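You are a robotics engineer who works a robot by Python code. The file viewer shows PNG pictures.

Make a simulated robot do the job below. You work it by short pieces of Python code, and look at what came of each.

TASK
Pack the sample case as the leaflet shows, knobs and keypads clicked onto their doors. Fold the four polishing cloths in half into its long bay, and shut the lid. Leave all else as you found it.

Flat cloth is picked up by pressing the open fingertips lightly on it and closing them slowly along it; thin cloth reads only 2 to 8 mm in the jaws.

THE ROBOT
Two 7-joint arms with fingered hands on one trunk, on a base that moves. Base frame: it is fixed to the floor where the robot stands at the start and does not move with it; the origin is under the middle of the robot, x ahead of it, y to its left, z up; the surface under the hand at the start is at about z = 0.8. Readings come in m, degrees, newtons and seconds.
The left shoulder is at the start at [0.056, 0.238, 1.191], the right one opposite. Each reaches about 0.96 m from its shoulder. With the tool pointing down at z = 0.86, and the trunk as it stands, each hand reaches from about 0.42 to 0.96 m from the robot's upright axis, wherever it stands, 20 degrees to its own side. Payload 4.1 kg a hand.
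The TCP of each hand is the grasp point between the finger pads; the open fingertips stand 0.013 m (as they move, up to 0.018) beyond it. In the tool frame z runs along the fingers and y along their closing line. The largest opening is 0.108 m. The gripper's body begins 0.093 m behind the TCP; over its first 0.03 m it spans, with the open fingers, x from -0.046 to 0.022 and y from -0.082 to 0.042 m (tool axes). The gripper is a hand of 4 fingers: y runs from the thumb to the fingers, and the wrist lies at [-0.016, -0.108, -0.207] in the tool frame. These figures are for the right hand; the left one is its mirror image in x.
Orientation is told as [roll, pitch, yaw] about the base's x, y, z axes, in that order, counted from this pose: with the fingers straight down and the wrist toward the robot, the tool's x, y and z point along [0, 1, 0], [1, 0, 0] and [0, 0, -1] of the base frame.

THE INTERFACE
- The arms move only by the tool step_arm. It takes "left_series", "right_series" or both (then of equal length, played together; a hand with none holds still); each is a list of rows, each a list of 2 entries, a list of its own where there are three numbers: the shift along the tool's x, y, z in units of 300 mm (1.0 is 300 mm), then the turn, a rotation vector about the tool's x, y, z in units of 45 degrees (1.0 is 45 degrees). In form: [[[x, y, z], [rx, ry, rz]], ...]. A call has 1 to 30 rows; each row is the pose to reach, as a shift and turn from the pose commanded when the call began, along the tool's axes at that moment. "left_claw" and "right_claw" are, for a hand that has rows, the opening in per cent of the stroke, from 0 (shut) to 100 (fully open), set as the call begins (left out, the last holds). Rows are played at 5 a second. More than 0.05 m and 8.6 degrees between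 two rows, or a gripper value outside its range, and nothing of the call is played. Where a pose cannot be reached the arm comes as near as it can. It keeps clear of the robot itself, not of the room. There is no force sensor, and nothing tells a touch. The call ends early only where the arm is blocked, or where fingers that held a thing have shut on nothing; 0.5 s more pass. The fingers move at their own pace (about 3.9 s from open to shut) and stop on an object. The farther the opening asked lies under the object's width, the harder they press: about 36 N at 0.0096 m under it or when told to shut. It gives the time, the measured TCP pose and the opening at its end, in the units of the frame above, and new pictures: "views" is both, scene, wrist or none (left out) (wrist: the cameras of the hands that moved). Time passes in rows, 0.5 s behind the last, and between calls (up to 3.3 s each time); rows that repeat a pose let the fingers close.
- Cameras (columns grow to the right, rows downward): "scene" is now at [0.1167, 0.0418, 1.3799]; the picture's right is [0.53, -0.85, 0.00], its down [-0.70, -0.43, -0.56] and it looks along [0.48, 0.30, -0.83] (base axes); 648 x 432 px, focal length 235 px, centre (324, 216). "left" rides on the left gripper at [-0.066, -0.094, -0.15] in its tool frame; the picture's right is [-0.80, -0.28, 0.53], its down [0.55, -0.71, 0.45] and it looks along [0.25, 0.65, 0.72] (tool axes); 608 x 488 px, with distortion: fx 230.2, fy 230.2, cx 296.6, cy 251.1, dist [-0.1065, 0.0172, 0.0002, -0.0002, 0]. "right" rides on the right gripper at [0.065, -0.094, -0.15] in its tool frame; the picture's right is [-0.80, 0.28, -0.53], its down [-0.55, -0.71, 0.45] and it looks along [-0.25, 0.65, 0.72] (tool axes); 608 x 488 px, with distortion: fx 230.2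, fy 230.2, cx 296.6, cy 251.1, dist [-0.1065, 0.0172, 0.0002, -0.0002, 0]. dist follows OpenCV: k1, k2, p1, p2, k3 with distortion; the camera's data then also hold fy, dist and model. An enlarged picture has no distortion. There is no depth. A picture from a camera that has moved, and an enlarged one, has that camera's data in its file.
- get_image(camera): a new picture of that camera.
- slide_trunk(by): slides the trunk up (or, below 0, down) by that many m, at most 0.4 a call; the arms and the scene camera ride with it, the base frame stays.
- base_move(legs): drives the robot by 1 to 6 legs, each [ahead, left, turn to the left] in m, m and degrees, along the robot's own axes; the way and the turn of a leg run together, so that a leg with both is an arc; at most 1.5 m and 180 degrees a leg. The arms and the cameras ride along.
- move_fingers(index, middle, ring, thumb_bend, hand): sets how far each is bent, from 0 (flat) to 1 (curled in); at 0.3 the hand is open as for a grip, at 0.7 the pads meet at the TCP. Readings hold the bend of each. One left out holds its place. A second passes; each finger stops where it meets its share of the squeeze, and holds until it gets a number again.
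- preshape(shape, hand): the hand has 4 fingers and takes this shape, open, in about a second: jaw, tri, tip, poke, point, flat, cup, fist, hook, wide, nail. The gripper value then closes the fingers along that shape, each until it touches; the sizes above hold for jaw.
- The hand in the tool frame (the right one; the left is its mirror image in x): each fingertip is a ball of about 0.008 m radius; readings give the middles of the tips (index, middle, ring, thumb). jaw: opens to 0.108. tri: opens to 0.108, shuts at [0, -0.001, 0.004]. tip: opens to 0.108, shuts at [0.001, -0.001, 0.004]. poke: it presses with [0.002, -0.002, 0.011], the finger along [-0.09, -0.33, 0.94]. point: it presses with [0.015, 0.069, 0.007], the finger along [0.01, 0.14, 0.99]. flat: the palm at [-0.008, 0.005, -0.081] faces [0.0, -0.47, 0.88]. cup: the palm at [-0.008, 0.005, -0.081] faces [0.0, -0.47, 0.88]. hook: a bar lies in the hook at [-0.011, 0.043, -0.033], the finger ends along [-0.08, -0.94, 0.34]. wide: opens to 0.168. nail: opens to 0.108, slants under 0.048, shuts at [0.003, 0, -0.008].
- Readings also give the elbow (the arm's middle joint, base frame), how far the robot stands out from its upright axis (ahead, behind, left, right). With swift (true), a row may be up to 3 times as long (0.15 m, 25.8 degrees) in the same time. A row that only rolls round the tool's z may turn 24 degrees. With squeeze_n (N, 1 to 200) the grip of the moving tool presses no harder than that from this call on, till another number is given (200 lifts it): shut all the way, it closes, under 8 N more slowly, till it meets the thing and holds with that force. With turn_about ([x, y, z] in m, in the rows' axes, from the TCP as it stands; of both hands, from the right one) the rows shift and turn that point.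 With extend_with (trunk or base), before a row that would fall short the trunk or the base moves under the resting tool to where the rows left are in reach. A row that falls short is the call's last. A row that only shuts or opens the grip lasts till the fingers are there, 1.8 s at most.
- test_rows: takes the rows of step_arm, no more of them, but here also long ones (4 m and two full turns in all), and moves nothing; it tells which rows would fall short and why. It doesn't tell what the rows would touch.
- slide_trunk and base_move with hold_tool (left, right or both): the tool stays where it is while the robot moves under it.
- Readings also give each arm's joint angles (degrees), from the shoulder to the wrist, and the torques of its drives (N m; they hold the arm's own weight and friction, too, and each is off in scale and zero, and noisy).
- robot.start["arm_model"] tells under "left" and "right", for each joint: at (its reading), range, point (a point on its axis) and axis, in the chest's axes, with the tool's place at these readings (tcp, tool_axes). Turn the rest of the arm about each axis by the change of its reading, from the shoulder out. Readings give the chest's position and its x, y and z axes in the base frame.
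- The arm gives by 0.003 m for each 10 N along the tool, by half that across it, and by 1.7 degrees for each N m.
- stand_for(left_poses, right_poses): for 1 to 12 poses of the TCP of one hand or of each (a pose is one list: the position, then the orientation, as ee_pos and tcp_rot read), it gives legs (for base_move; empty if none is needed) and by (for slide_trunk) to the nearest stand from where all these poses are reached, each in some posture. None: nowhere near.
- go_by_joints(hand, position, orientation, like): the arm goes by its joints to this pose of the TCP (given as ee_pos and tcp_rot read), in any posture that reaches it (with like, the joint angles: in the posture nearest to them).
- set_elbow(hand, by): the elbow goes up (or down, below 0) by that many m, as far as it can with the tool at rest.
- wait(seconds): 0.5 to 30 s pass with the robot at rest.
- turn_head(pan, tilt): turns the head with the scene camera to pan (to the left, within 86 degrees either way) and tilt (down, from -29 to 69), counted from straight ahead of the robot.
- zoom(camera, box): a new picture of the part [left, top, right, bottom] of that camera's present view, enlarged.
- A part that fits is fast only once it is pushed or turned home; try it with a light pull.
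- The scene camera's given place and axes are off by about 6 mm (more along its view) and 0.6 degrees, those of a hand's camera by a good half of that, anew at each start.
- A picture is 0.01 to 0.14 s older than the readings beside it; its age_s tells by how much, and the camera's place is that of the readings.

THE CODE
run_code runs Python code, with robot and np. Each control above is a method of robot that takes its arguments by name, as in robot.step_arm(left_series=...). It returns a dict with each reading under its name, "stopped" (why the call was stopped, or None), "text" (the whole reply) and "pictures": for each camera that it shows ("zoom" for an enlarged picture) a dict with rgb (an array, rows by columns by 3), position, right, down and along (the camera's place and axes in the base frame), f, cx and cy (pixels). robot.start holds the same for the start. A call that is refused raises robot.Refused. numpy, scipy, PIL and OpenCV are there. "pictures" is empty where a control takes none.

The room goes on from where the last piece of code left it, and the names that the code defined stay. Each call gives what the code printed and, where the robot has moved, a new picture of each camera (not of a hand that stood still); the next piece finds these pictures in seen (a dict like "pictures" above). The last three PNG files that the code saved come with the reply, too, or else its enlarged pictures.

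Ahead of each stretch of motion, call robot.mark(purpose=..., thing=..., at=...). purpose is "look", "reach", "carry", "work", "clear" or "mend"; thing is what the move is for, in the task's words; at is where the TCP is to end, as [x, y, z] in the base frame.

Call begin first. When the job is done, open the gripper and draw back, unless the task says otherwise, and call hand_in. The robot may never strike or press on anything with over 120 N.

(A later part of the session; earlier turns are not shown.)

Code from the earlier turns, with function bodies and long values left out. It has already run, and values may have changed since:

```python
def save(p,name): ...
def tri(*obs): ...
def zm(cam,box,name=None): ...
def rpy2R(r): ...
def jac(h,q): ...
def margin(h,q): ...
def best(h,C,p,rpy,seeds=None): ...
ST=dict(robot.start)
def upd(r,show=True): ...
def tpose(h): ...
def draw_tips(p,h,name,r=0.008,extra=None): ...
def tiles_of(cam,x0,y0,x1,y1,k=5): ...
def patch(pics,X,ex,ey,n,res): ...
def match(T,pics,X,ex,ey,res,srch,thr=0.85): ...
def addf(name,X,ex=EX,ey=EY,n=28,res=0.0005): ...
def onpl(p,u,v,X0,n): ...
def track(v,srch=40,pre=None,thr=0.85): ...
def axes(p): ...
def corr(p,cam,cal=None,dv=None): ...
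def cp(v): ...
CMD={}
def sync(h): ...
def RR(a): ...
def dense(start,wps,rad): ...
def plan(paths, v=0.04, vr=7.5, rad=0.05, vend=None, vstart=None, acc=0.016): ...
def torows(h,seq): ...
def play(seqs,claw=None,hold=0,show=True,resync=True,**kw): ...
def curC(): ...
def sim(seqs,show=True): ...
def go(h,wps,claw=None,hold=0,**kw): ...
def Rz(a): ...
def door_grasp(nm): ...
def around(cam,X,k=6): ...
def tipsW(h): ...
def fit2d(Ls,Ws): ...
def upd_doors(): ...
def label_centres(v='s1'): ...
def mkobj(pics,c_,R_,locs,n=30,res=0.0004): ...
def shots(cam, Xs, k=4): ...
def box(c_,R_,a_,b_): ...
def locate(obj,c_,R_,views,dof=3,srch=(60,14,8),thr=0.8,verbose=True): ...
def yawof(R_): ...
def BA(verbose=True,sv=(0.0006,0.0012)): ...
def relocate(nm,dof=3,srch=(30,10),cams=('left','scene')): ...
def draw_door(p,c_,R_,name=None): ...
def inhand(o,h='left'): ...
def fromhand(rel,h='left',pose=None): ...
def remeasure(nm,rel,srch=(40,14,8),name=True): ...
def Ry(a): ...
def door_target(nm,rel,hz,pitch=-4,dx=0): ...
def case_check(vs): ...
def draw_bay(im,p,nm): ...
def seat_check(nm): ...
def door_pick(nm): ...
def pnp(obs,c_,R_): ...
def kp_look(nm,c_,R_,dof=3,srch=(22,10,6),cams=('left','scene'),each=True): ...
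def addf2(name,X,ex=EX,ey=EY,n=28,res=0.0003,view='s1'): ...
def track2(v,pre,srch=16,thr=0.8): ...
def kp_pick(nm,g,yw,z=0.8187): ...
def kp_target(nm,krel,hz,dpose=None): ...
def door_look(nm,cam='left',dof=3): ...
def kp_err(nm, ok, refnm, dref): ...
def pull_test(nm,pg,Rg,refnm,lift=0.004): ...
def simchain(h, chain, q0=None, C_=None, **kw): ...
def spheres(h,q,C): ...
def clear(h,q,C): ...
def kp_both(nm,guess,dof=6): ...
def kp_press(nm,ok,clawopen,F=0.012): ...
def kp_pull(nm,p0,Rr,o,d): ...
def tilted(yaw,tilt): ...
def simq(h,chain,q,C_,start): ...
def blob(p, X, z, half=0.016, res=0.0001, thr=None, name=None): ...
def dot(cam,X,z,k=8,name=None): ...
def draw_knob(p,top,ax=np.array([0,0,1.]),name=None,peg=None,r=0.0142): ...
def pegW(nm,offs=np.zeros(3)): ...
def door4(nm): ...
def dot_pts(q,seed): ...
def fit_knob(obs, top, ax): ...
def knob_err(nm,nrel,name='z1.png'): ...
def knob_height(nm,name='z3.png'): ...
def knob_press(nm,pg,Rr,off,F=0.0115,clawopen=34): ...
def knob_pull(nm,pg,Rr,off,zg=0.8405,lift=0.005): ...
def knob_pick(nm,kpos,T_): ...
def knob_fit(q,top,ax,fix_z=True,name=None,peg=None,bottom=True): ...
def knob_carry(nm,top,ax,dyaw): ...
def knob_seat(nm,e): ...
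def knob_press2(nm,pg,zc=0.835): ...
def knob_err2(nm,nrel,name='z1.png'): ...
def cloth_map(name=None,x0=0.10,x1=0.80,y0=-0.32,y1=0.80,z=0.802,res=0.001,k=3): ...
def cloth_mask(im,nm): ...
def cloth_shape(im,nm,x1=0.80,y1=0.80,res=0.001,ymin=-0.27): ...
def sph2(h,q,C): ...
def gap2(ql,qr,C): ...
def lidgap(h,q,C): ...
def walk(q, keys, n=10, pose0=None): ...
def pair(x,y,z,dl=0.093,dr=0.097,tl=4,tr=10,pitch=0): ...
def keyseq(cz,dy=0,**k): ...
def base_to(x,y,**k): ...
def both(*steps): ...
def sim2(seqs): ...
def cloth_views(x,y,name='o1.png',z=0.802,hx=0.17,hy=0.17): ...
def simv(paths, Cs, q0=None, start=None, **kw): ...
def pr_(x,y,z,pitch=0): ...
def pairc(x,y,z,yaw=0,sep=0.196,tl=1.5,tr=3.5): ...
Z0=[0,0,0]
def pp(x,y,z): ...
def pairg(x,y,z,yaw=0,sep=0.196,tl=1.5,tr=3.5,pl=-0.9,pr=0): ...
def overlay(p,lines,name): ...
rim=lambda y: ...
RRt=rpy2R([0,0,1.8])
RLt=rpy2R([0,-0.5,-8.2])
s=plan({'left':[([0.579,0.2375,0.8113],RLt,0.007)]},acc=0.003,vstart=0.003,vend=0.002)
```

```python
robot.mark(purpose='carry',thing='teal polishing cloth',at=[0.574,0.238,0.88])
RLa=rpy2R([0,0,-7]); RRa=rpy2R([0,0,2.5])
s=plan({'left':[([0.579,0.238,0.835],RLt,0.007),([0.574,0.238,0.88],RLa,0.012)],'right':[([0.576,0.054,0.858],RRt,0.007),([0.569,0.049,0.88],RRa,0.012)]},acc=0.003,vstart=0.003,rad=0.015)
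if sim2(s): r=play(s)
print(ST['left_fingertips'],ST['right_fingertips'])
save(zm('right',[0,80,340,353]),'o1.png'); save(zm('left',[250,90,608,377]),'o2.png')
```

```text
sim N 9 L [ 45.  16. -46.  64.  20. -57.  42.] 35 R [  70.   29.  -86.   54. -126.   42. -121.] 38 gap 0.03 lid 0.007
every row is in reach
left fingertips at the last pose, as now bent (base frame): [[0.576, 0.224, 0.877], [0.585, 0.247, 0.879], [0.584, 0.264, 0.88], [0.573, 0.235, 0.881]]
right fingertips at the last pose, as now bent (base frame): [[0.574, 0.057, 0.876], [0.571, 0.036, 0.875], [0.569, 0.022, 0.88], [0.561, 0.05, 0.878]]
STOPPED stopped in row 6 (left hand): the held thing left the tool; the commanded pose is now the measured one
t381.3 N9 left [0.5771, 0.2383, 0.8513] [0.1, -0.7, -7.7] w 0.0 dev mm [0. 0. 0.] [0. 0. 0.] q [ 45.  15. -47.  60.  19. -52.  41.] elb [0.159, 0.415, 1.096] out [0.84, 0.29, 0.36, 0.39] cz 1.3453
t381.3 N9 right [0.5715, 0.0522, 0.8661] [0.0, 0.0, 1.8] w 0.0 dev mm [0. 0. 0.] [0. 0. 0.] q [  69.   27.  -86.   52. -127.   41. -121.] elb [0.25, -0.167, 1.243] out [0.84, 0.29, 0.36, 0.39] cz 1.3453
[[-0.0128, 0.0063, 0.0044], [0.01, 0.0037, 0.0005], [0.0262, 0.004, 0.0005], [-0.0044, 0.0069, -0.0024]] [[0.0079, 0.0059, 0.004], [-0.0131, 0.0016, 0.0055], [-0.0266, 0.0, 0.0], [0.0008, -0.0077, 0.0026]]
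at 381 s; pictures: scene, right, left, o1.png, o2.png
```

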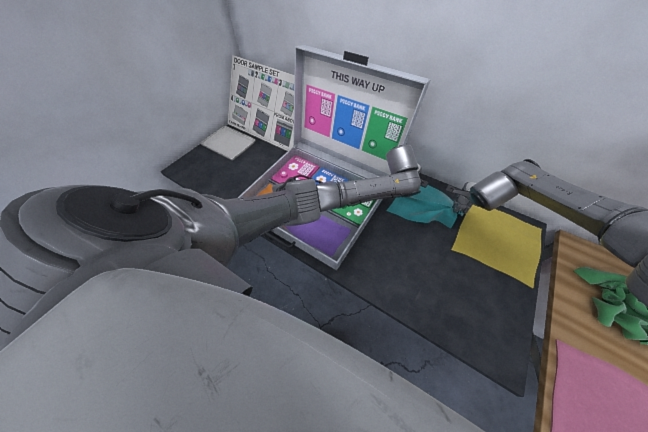

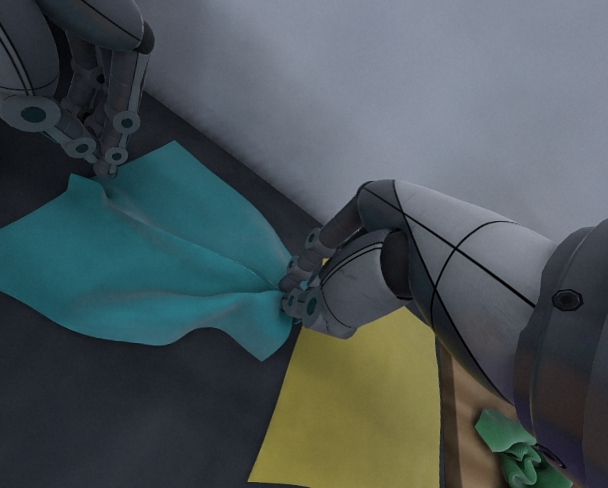

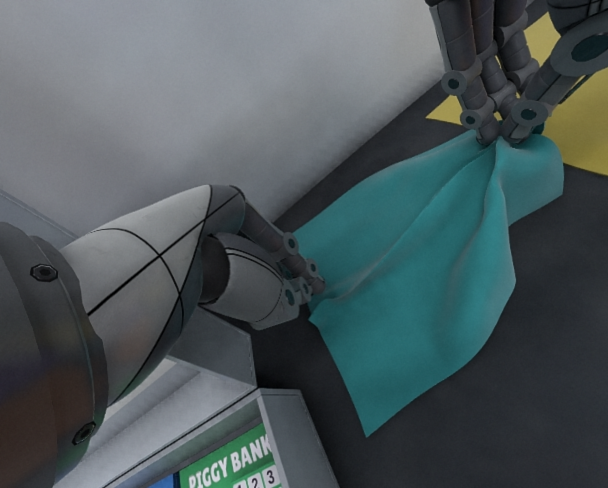

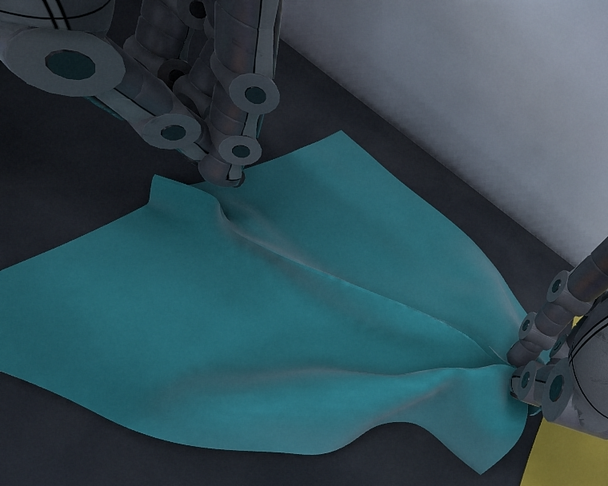

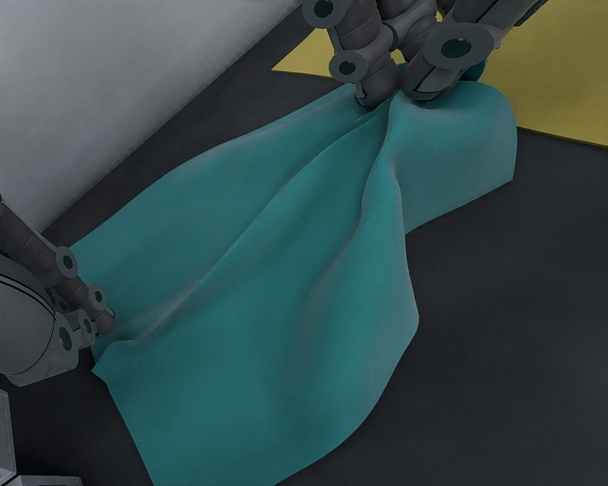

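```python
cloth_views(0.578,0.16,'o1.png')
pr=around('right',[0.58,0.235,0.81],4); pl=around('left',[0.58,0.235,0.805],4); save(pr,'o2.png'); save(pl,'o3.png')
```

```text
at 381 s; pictures: o1.png, o2.png, o3.png
```

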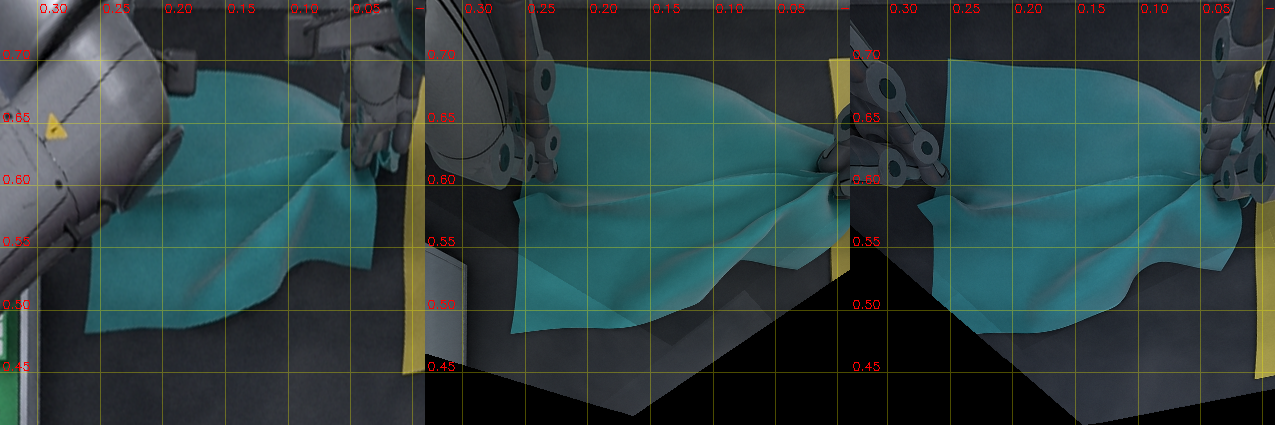

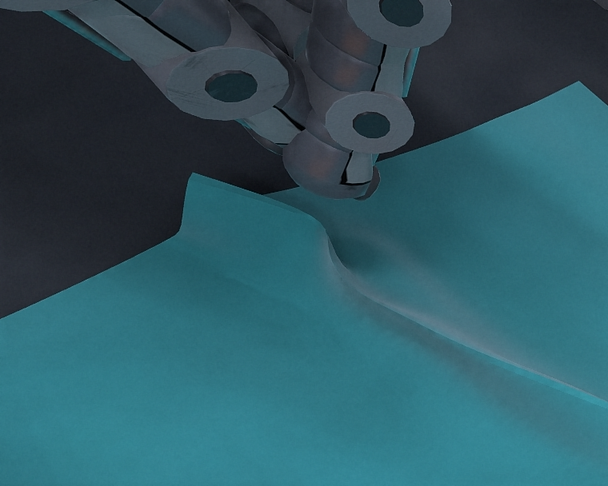

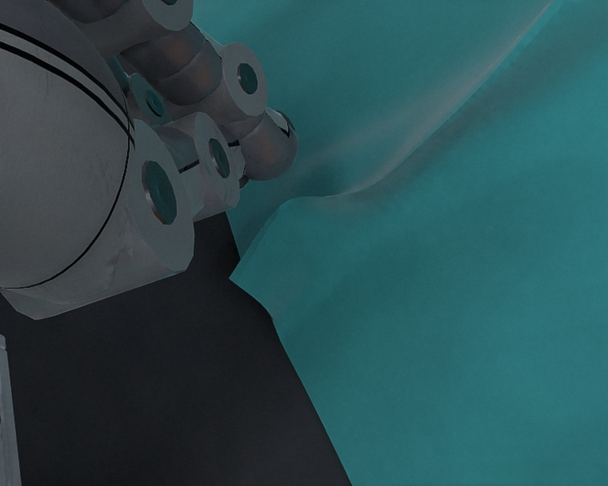

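```python
RLt=rpy2R([0,-0.4,-7.5])
robot.mark(purpose='mend',thing='teal polishing cloth',at=[0.583,0.227,0.8115])
s=plan({'left':[([0.583,0.227,0.838],RLt,0.004),([0.583,0.227,0.8115],RLt,0.006)],'right':[(CMD['right'][0],CMD['right'][1])]*2},acc=0.003,vstart=0.003,vend=0.002,rad=0.008)
if sim2(s):
    r=play({'left':s['left']},claw=38,hold=1)
    print(ST['left_fingertips'])
    save(around('right',[0.585,0.23,0.81],4),'o1.png')
    if not r['stopped'] and abs(ST['left_ee_pos'][2]-0.8137)<0.001:
        r=play({'left':[CMD['left']]*3},claw=0,squeeze_n=22)
        print(ST['left_fingertips'],ST['left_bend'])
        save(around('right',[0.585,0.23,0.81],4),'o2.png'); cloth_views(0.578,0.16,'o3.png')
```

```text
sim N 10 L [ 47.  10. -49.  46.  19. -44.  41.] 33 R [  69.   27.  -86.   51. -127.   41. -122.] 37 gap 0.025 lid 0.011
every row is in reach
left fingertips at the last pose, as now bent (base frame): [[0.587, 0.214, 0.806], [0.589, 0.237, 0.811], [0.59, 0.254, 0.812], [0.587, 0.223, 0.814]]
right fingertips at the last pose, as now bent (base frame): [[0.578, 0.06, 0.862], [0.574, 0.039, 0.861], [0.573, 0.025, 0.866], [0.565, 0.053, 0.864]]
t384.2 N11 left [0.584, 0.2269, 0.8133] [0.1, -0.4, -7.5] w 0.0417 dev mm [ 1.  -0.1  1.8] [ 0.1 -0.   0. ] q [ 47.  10. -48.  48.  18. -45.  41.] elb [0.165, 0.381, 1.098] out [0.86, 0.29, 0.33, 0.39] cz 1.3453
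[[-0.0087, 0.0287, 0.004], [0.0101, 0.028, 0.0037], [0.0272, 0.0286, 0.0003], [0.0019, -0.0293, 0.0035]]
t387.4 N3 left [0.5842, 0.2275, 0.8125] [0.1, -0.6, -7.3] w 0.0 dev mm [1.2 0.5 1. ] [ 0.1 -0.2  0.2] q [ 46.  10. -48.  48.  18. -44.  42.] elb [0.164, 0.381, 1.098] out [0.84, 0.29, 0.33, 0.39] cz 1.3453
[[-0.0083, 0.0003, 0.0037], [0.0094, -0.0007, 0.0033], [0.0264, -0.0003, -0.0002], [-0.0008, -0.0121, 0.0023]] [0.71, 0.72, 0.72, 0.64]
at 388 s; pictures: scene, left, o1.png, o2.png, o3.png
```

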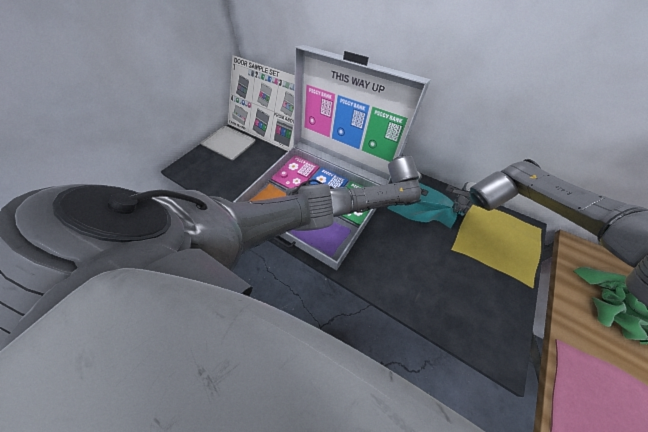

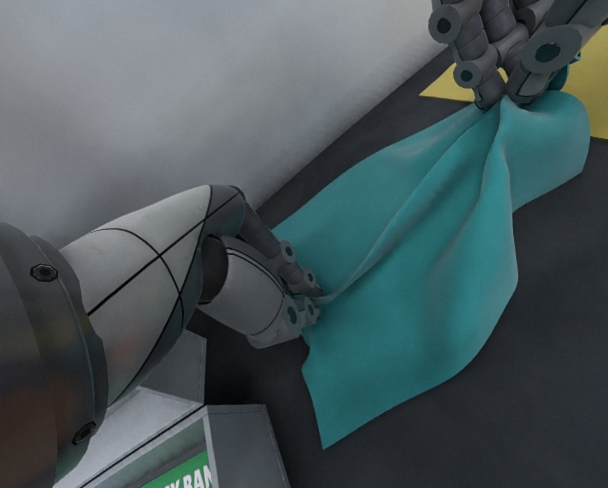

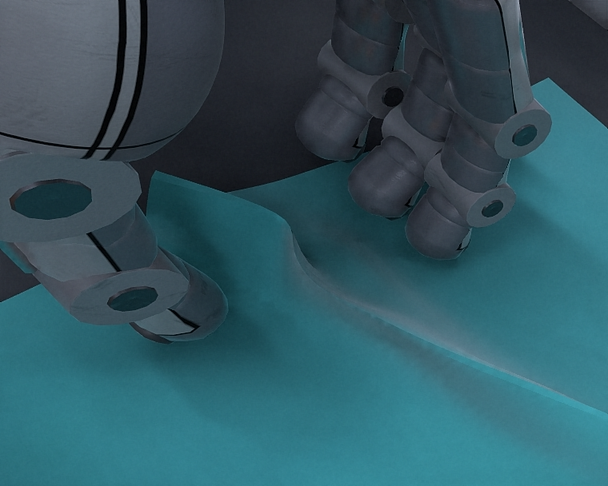

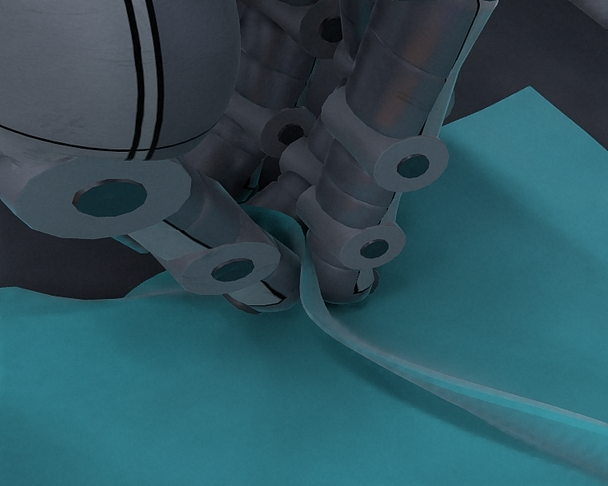

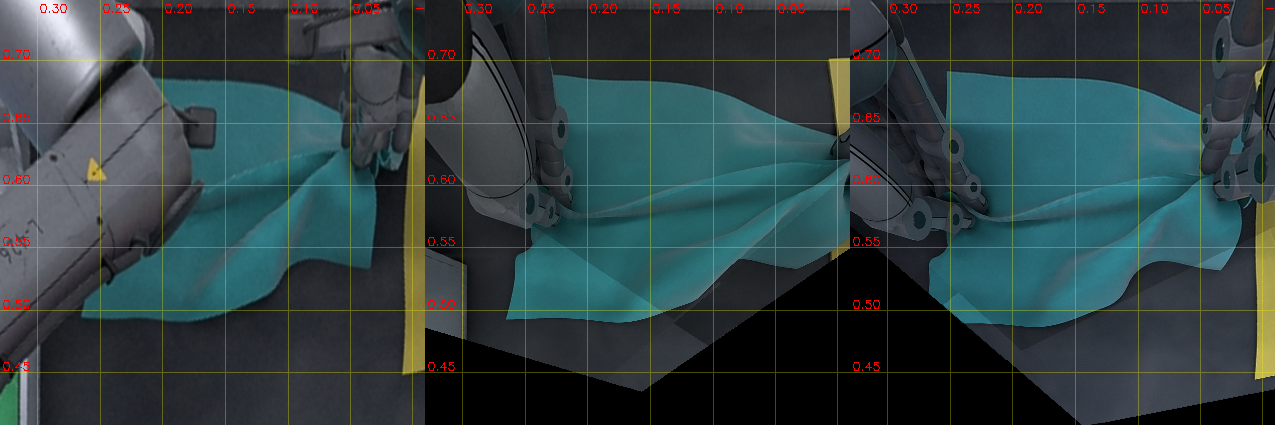

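```python
robot.mark(purpose='carry',thing='teal polishing cloth',at=[0.572,0.23,0.89])
RLa=rpy2R([0,0,-6.5]); RRa=rpy2R([0,0,4])
s=plan({'left':[([0.582,0.228,0.838],RLt,0.007),([0.572,0.231,0.89],RLa,0.012)],'right':[([0.572,0.048,0.872],rpy2R([0,0,3]),0.007),([0.568,0.046,0.89],RRa,0.012)]},acc=0.003,vstart=0.003,rad=0.015)
if sim2(s): r=play(s)
print(ST['left_fingertips'],ST['right_fingertips'])
save(zm('right',[0,80,340,353]),'o1.png'); save(zm('left',[250,90,608,377]),'o2.png')
```

```text
sim N 10 L [ 45.  16. -45.  66.  19. -59.  42.] 33 R [  70.   30.  -86.   56. -125.   42. -123.] 37 gap 0.028 lid 0.017
every row is in reach
left fingertips at the last pose, as now bent (base frame): [[0.57, 0.222, 0.886], [0.572, 0.242, 0.887], [0.575, 0.258, 0.89], [0.56, 0.232, 0.888]]
right fingertips at the last pose, as now bent (base frame): [[0.574, 0.054, 0.886], [0.571, 0.033, 0.885], [0.57, 0.019, 0.89], [0.561, 0.047, 0.888]]
t390.3 N10 left [0.5716, 0.2312, 0.8903] [0.1, -0.1, -6.5] w 0.0 dev mm [-0.4  0.2  0.3] [ 0.1 -0.1  0. ] q [ 45.  16. -44.  67.  18. -60.  42.] elb [0.161, 0.421, 1.099] out [0.83, 0.29, 0.37, 0.41] cz 1.3453
t390.3 N10 right [0.5674, 0.0459, 0.8901] [0.0, 0.3, 3.8] w 0.0 dev mm [-0.6 -0.1  0.1] [-0.   0.3 -0.2] q [  71.   31.  -86.   57. -125.   42. -123.] elb [0.251, -0.187, 1.26] out [0.83, 0.29, 0.37, 0.41] cz 1.3453
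[[-0.0091, 0.0003, 0.004], [0.0111, -0.0016, 0.0046], [0.0264, -0.0003, -0.0002], [-0.0008, -0.0104, 0.0021]] [[0.0079, 0.0059, 0.004], [-0.0131, 0.0016, 0.0055], [-0.0266, 0.0, 0.0], [0.0008, -0.0077, 0.0026]]
at 391 s; pictures: scene, right, left, o1.png, o2.png
```

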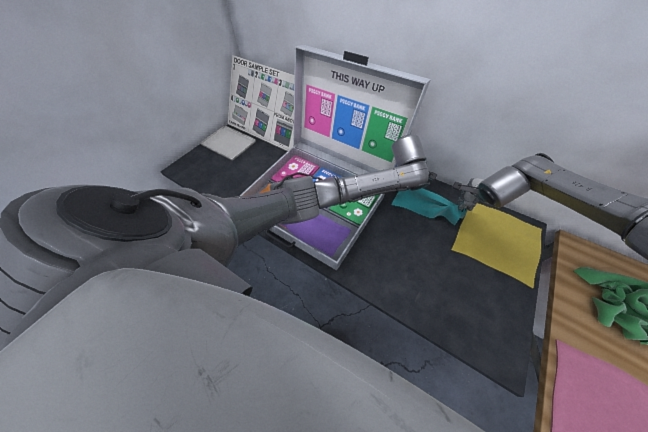

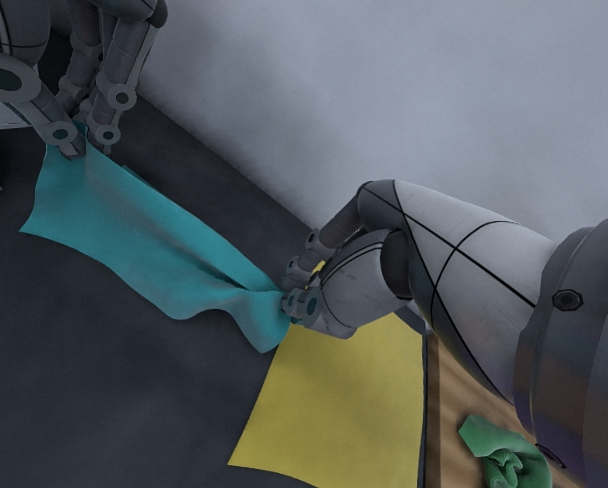

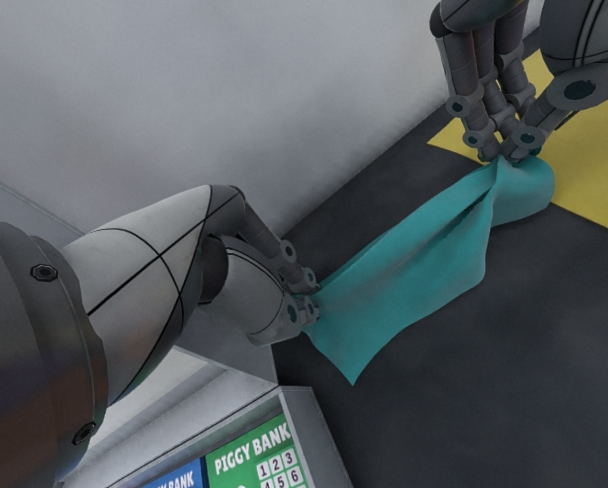

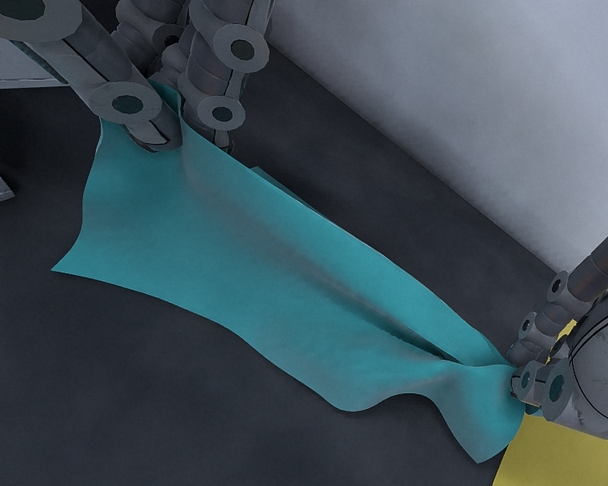

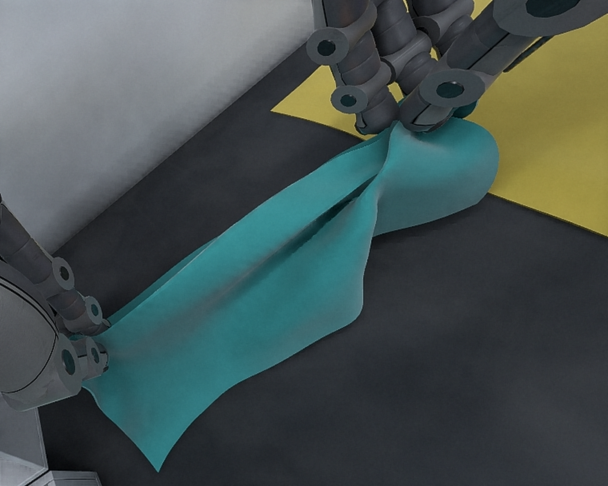

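```python
def pt(x,y,z): return pairc(x,y,z,0,sep=0.186,tl=5,tr=5)
robot.mark(purpose='carry',thing='teal polishing cloth',at=[0.315,0.231,1.0])
s=plan(both((pt(0.555,0.138,0.945),Z0,0.015),(pt(0.315,0.138,1.0),Z0,0.028)),acc=0.004,rad=0.04)
if sim2(s): r=play(s)
print(ST['left_fingertips'],ST['right_fingertips'])
pl=zm('left',[260,110,600,383]); pr=zm('right',[20,100,360,373]); save(pl,'o1.png'); save(pr,'o2.png')
ps=around('scene',[0.32,0.138,0.93],5); save(ps,'o3.png')
```

```text
sim N 17 L [  24.   24.  -47.  129.    6. -101.   54.] 14 R [  75.   49.  -86.  122. -141.   76.  -85.] 22 gap 0.029 lid 0.018
every row is in reach
left fingertips at the last pose, as now bent (base frame): [[0.314, 0.223, 0.996], [0.314, 0.243, 0.996], [0.317, 0.258, 1.0], [0.303, 0.231, 0.998]]
right fingertips at the last pose, as now bent (base frame): [[0.321, 0.054, 0.996], [0.318, 0.033, 0.995], [0.318, 0.018, 1.0], [0.308, 0.046, 0.997]]
t395.3 N17 left [0.3148, 0.2312, 1.0001] [-0.2, 0.2, -4.9] w 0.0 dev mm [-0.2  0.2  0.1] [-0.2  0.2  0.1] q [  25.   25.  -47.  129.    7. -101.   55.] elb [0.049, 0.502, 1.034] out [0.57, 0.29, 0.44, 0.5] cz 1.3457
t395.3 N17 right [0.3153, 0.0455, 0.9994] [0.0, 0.3, 4.8] w 0.0 dev mm [ 0.3  0.5 -0.6] [-0.   0.3 -0.2] q [  75.   49.  -86.  122. -140.   76.  -85.] elb [0.225, -0.289, 1.334] out [0.57, 0.29, 0.44, 0.5] cz 1.3457
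[[-0.0091, 0.0003, 0.004], [0.0111, -0.0016, 0.0046], [0.0264, -0.0003, -0.0002], [-0.0008, -0.0104, 0.0021]] [[0.0079, 0.0059, 0.004], [-0.0131, 0.0016, 0.0055], [-0.0266, 0.0, 0.0], [0.0008, -0.0077, 0.0026]]
at 396 s; pictures: scene, right, left, o1.png, o2.png, o3.png
```

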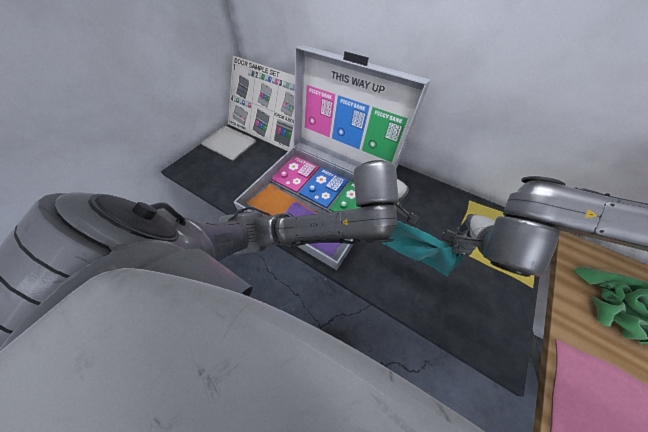

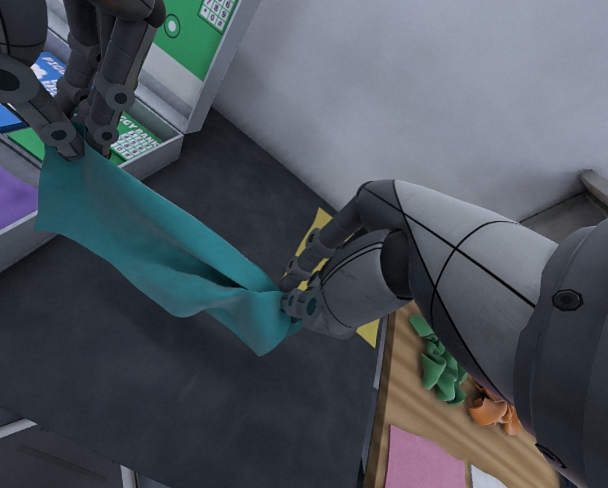

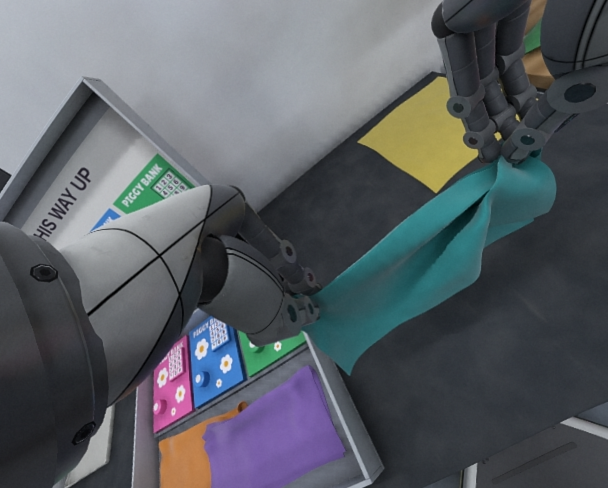

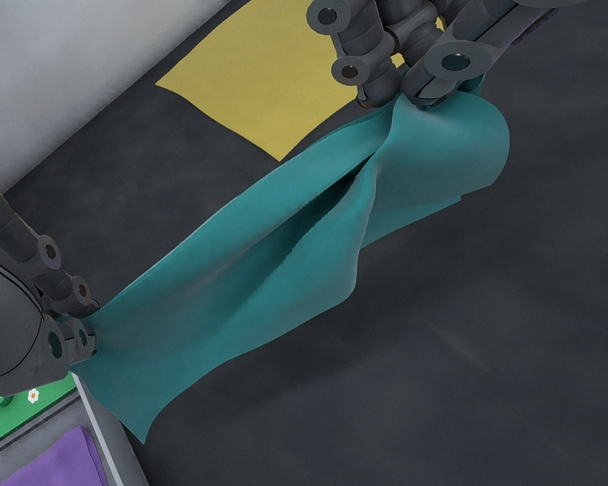

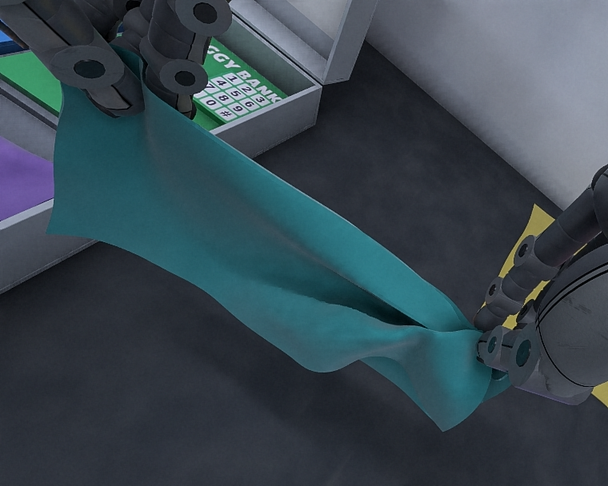

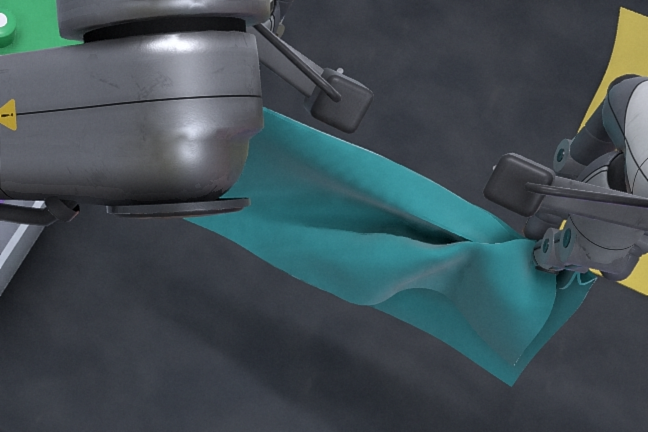

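```python
cl,cr,cs=corr(pl,'left'),corr(pr,'right'),corr(ps,'scene')
print('nl',tri((cl,145,443),(cr,48,233)))
print('nr',tri((cl,492,184),(cr,443,432),(cs,516,366)))
print('fr',tri((cl,461,198),(cs,514,386)))
print('pleat end',tri((cl,350,296),(cr,322,372),(cs,372,305)))
save(zm('scene',[430,235,480,275]),'o1.png'); save(zm('right',[250,270,350,350]),'o2.png')
```

```text
nl (array([0.2625, 0.2474, 0.9259]), [0.0017, 0.0017])
nr (array([0.2799, 0.0279, 0.9341]), [0.0003, 0.0009, 0.001])
fr (array([0.2942, 0.0139, 0.892 ]), [0.0, 0.0])
pleat end (array([0.2725, 0.107 , 0.9321]), [0.0032, 0.0011, 0.0042])
at 396 s; pictures: o1.png, o2.png
```

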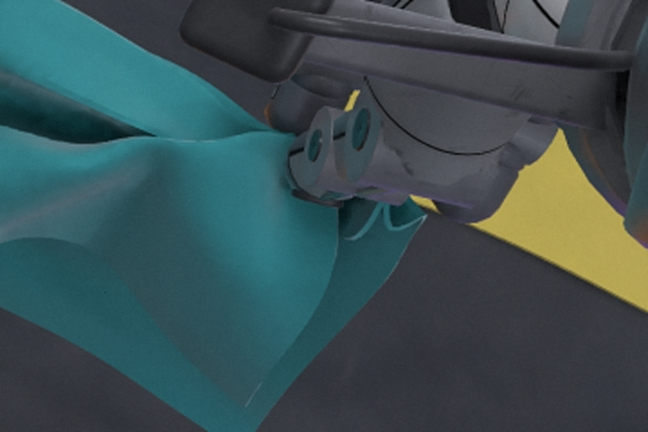

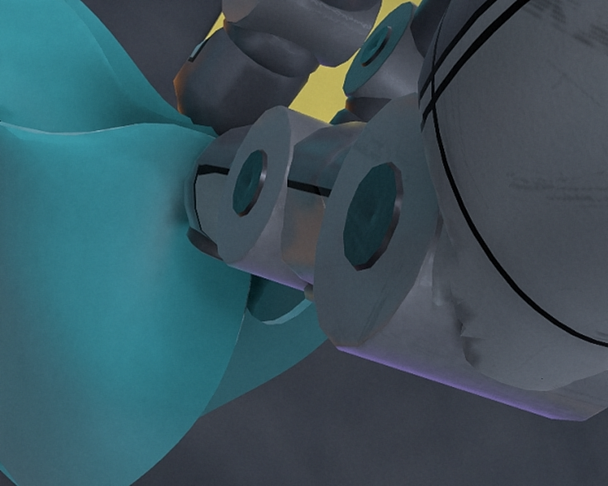

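```python
robot.mark(purpose='carry',thing='teal polishing cloth',at=[0.175,0.688,1.0])
r=base_to(-0.338,0.588)
cloth_views(0.27,0.55,'o1.png',z=0.855,hx=0.15,hy=0.25)
```

```text
t 399.3 stopped None base [-0.346, 0.5882, 2.4] out [0.57, 0.29, 0.44, 0.5] chest [-0.3416, 0.5852, 1.3457]
  left [0.1702, 0.6965, 1.0] [0.0, -0.1, -3.6] w 0.0 q [24.9, 24.8, -47.4, 129.1, 6.4, -101.1, 54.9] elb [-0.102, 0.961, 1.033]
  right [0.175, 0.5107, 0.9999] [0.1, -0.1, 6.1] w 0.0 q [75.4, 49.4, -86.0, 122.1, -140.7, 76.1, -85.0] elb [0.092, 0.174, 1.334]
at 400 s; pictures: scene, right, left, o1.png
```

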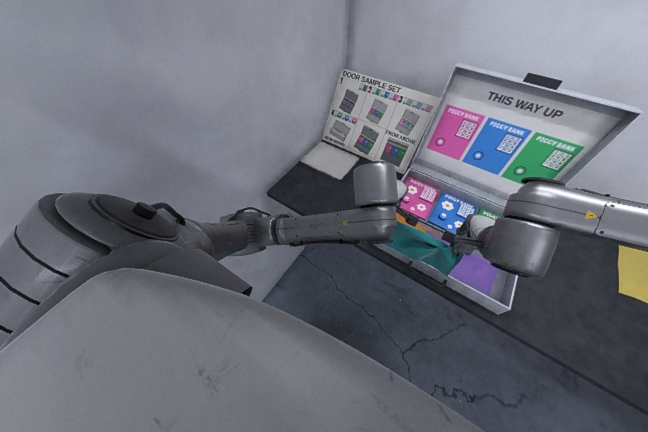

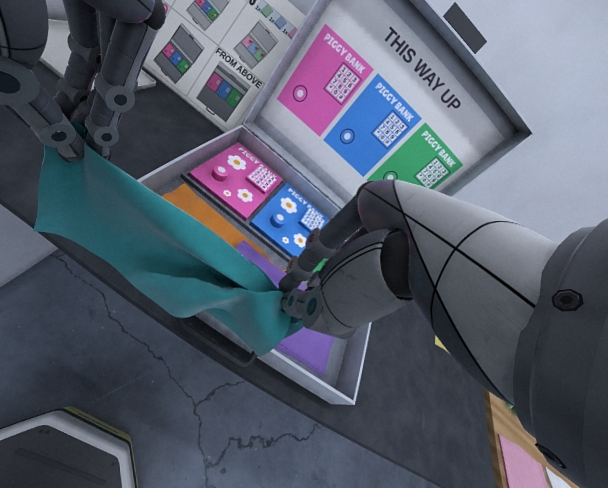

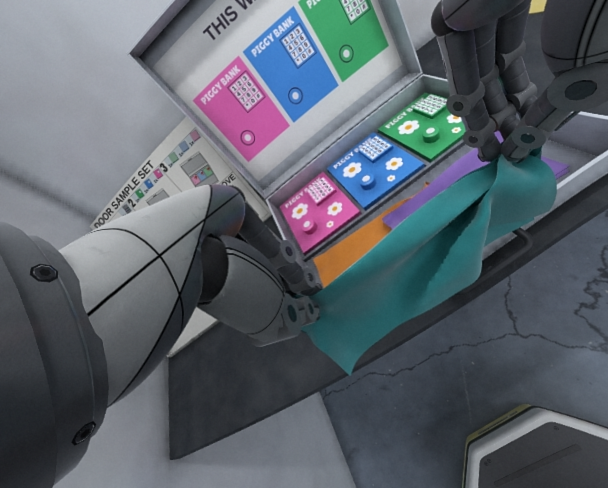

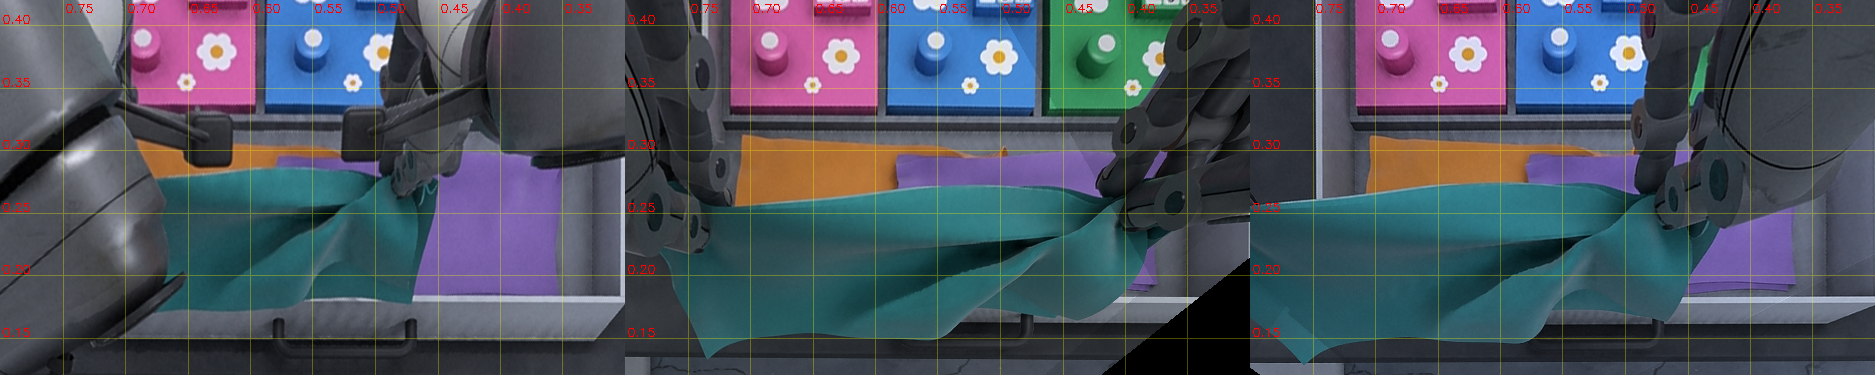

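```python
def ptz(x,y,z,dzr=0.007):
    P=pt(x,y,z); P['right']=(P['right'][0]+[0,0,dzr],P['right'][1]); return P
robot.mark(purpose='carry',thing='teal polishing cloth',at=[0.315,0.69,0.829])
s=plan(both((ptz(0.178,0.599,0.95,0),Z0,0.02),(ptz(0.28,0.597,0.848),Z0,0.018),(ptz(0.315,0.597,0.829),Z0,0.01)),acc=0.004,rad=0.03)
if sim2(s): r=play(s)
cloth_views(0.27,0.58,'o1.png',z=0.814,hx=0.14,hy=0.19)
```

```text
sim N 17 L [ 31.  19. -50.  83.   7. -63.  52.] 16 R [  66.   36.  -91.   80. -145.   49.  -97.] 16 gap 0.029 lid 0.188
every row is in reach
left fingertips at the last pose, as now bent (base frame): [[0.314, 0.681, 0.825], [0.315, 0.701, 0.825], [0.317, 0.717, 0.829], [0.304, 0.69, 0.827]]
right fingertips at the last pose, as now bent (base frame): [[0.32, 0.512, 0.832], [0.318, 0.491, 0.831], [0.317, 0.477, 0.836], [0.308, 0.504, 0.834]]
t403.7 N17 left [0.315, 0.6896, 0.829] [0.0, 0.1, -4.9] w 0.0 dev mm [ 0.  -0.4  0. ] [0.  0.1 0.1] q [ 30.  19. -50.  84.   7. -64.  51.] elb [-0.068, 0.916, 1.039] out [0.71, 0.29, 0.4, 0.46] cz 1.3457
t403.7 N17 right [0.3148, 0.5034, 0.8361] [0.1, 0.2, 5.0] w 0.0 dev mm [-0.2 -0.6  0.1] [ 0.1  0.2 -0. ] q [  66.   37.  -91.   81. -145.   49.  -98.] elb [0.098, 0.229, 1.243] out [0.71, 0.29, 0.4, 0.46] cz 1.3457
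at 404 s; pictures: scene, right, left, o1.png
```

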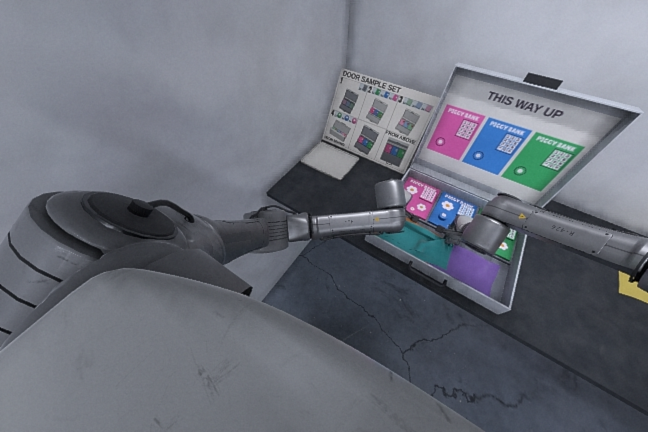

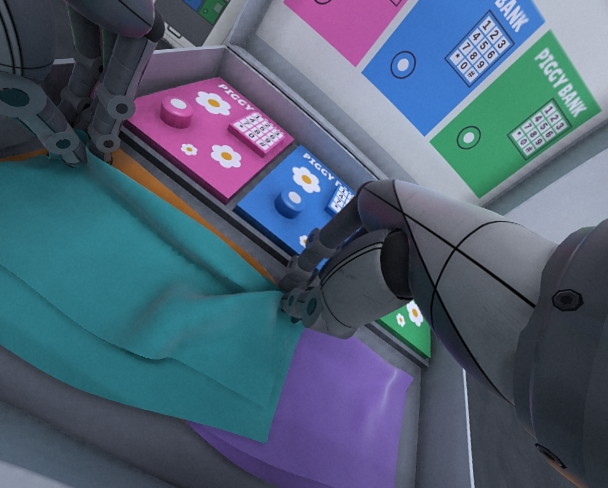

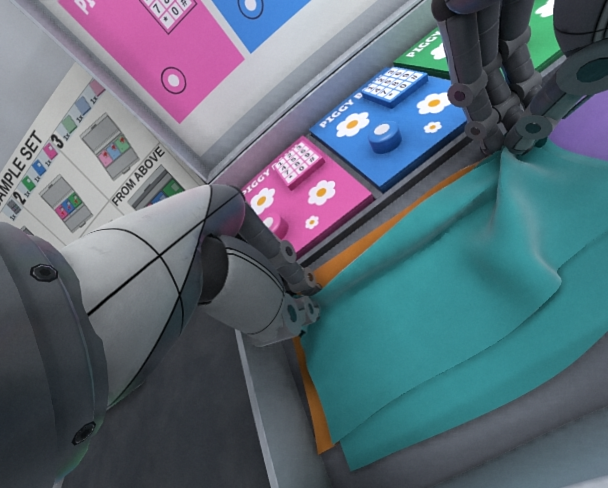

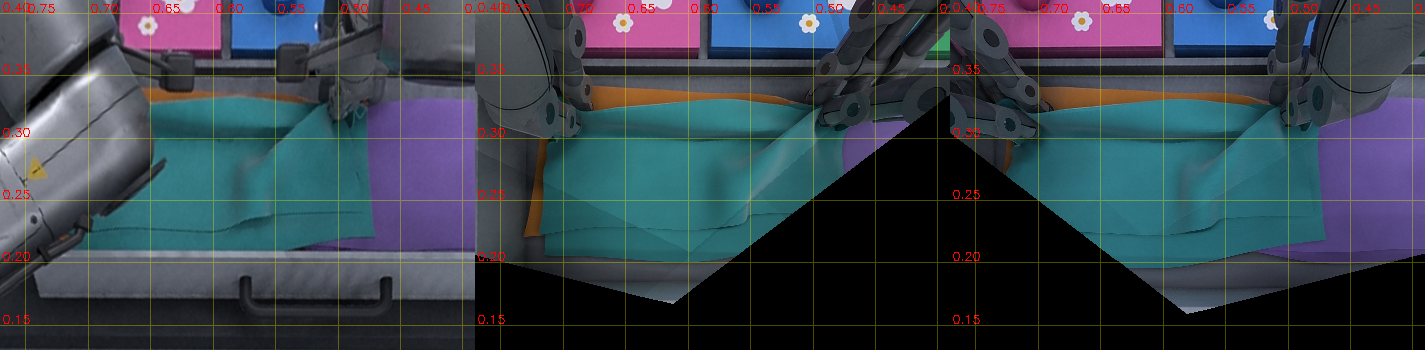

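```python
robot.mark(purpose='clear',thing='teal polishing cloth',at=[0.305,0.69,0.905])
s=plan(both((ptz(0.317,0.597,0.853),Z0,0.01),(pairc(0.305,0.594,0.905,0,0.192,3,4),Z0,0.02)),acc=0.004,rad=0.02,vstart=0.003)
s={h:[CMD[h]]*4+v for h,v in s.items()}
r=play(s,claw=55)
cloth_views(0.27,0.58,'o1.png',z=0.814,hx=0.14,hy=0.19)
save(zm('right',[100,230,340,423]),'o2.png'); save(zm('left',[290,170,608,425]),'o3.png')
```

```text
t407.5 N12 left [0.3045, 0.6895, 0.9053] [-0.1, 0.0, -3.2] w 0.059 dev mm [-0.5 -0.5  0.3] [-0.1  0.  -0.2] q [ 32.  21. -47.  97.   9. -76.  52.] elb [-0.058, 0.931, 1.05] out [0.73, 0.29, 0.41, 0.48] cz 1.3455
t407.5 N12 right [0.3049, 0.4975, 0.9049] [-0.2, -0.1, 4.0] w 0.0592 dev mm [-0.1 -0.5 -0.1] [-0.2 -0.1 -0. ] q [  71.   43.  -90.   91. -141.   56.  -96.] elb [0.1, 0.205, 1.288] out [0.73, 0.29, 0.41, 0.48] cz 1.3455
at 407 s; pictures: scene, right, left, o1.png, o2.png, o3.png
```

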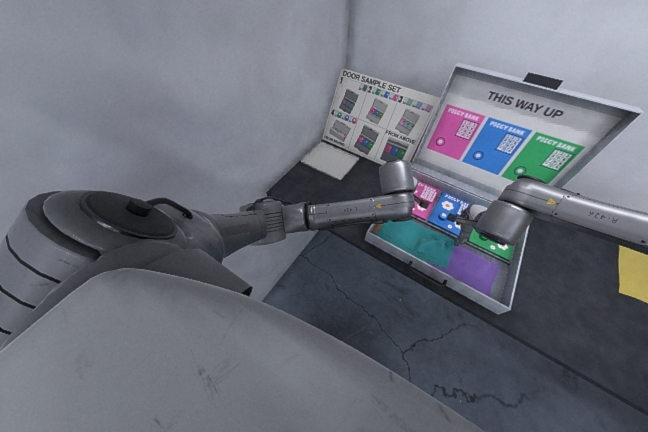

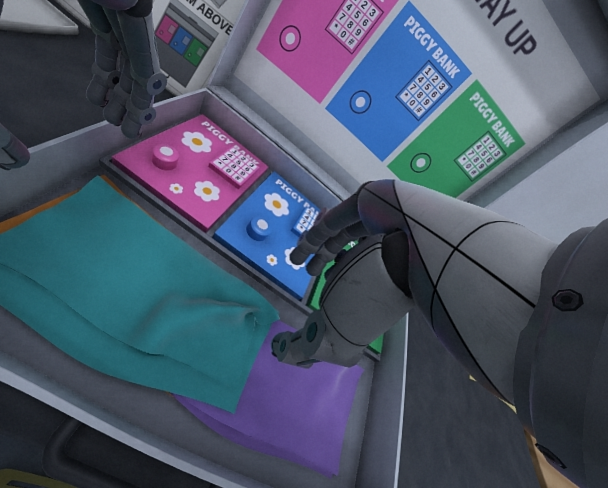

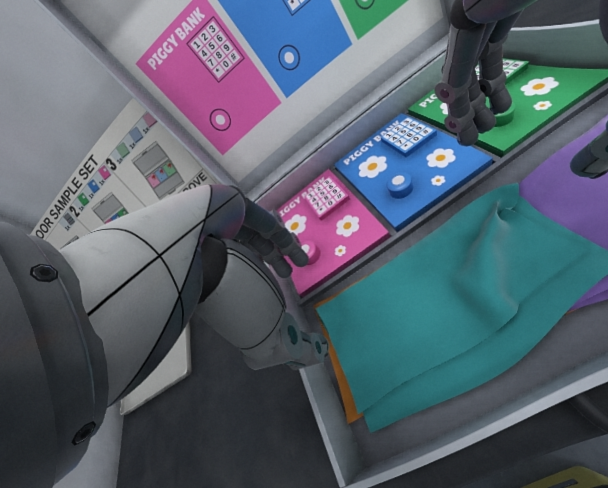

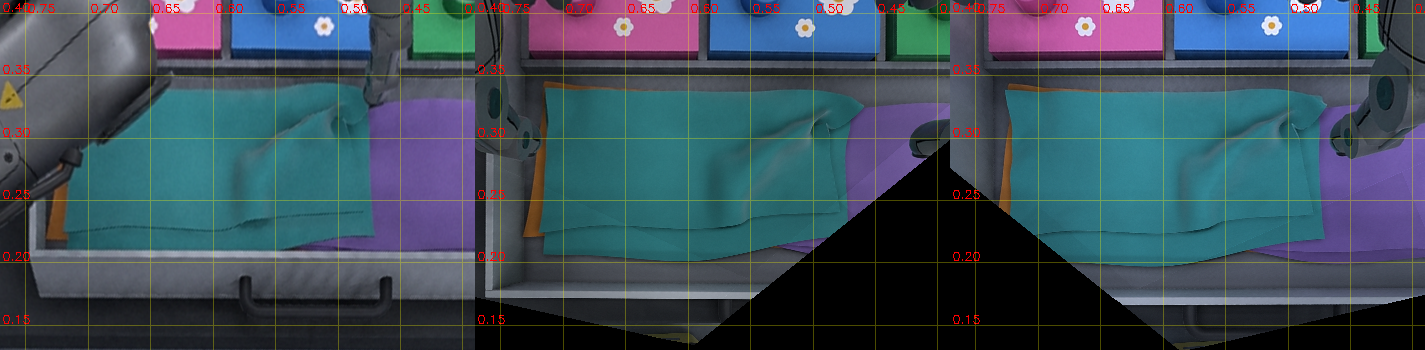

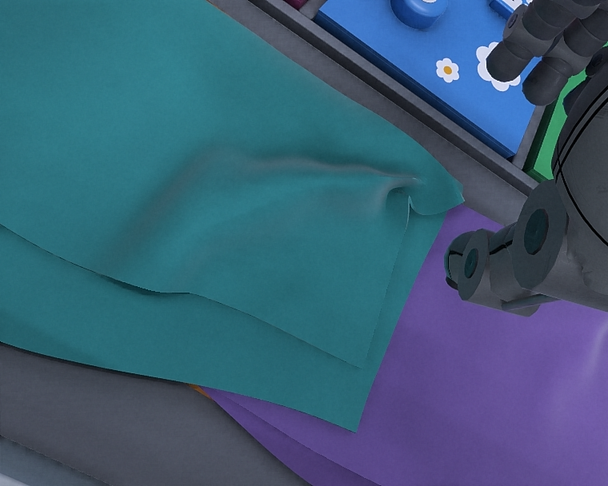

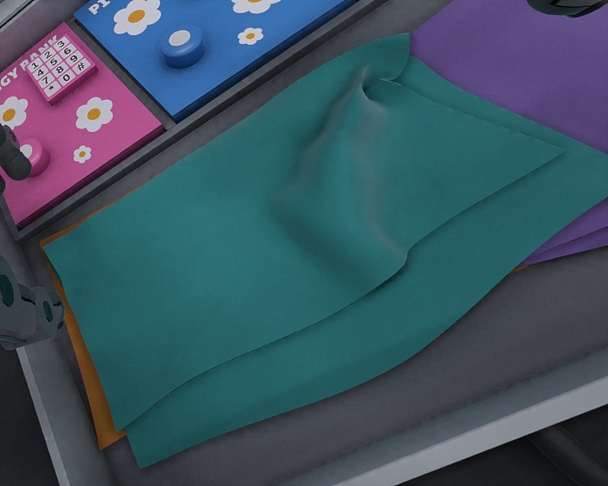

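```python
def base_to2(x,y,hd1):
    c_=np.array(ST['chest position']); h0=ST['robot x, y, heading'][2]; dt=hd1-h0; hm=np.radians(h0+dt/2)
    d=np.array([x,y])-c_[:2]; leg=[float(d[0]*np.cos(hm)+d[1]*np.sin(hm)),float(-d[0]*np.sin(hm)+d[1]*np.cos(hm)),float(dt)]
    r=upd(robot.base_move(legs=[leg])); sync('left'); sync('right'); return r
robot.mark(purpose='reach',thing='yellow polishing cloth',at=[0.44,-0.02,0.905])
r=base_to2(-0.21,-0.095,0.0)
cloth_views(0.578,-0.115,'o1.png')
```

```text
t 411.7 stopped None base [-0.2081, -0.0944, 1.0] out [0.73, 0.29, 0.41, 0.48] chest [-0.2034, -0.0924, 1.3455]
  left [0.4447, -0.0064, 0.9049] [0.0, 0.0, -4.9] w 0.059 q [32.0, 21.0, -47.2, 96.5, 9.2, -76.5, 52.2] elb [0.089, 0.2459, 1.05]
  right [0.4395, -0.1982, 0.9048] [0.0, 0.0, 2.4] w 0.0592 q [71.0, 42.6, -89.7, 91.2, -141.0, 55.9, -96.4] elb [0.226, -0.485, 1.288]
at 412 s; pictures: scene, right, left, o1.png
```

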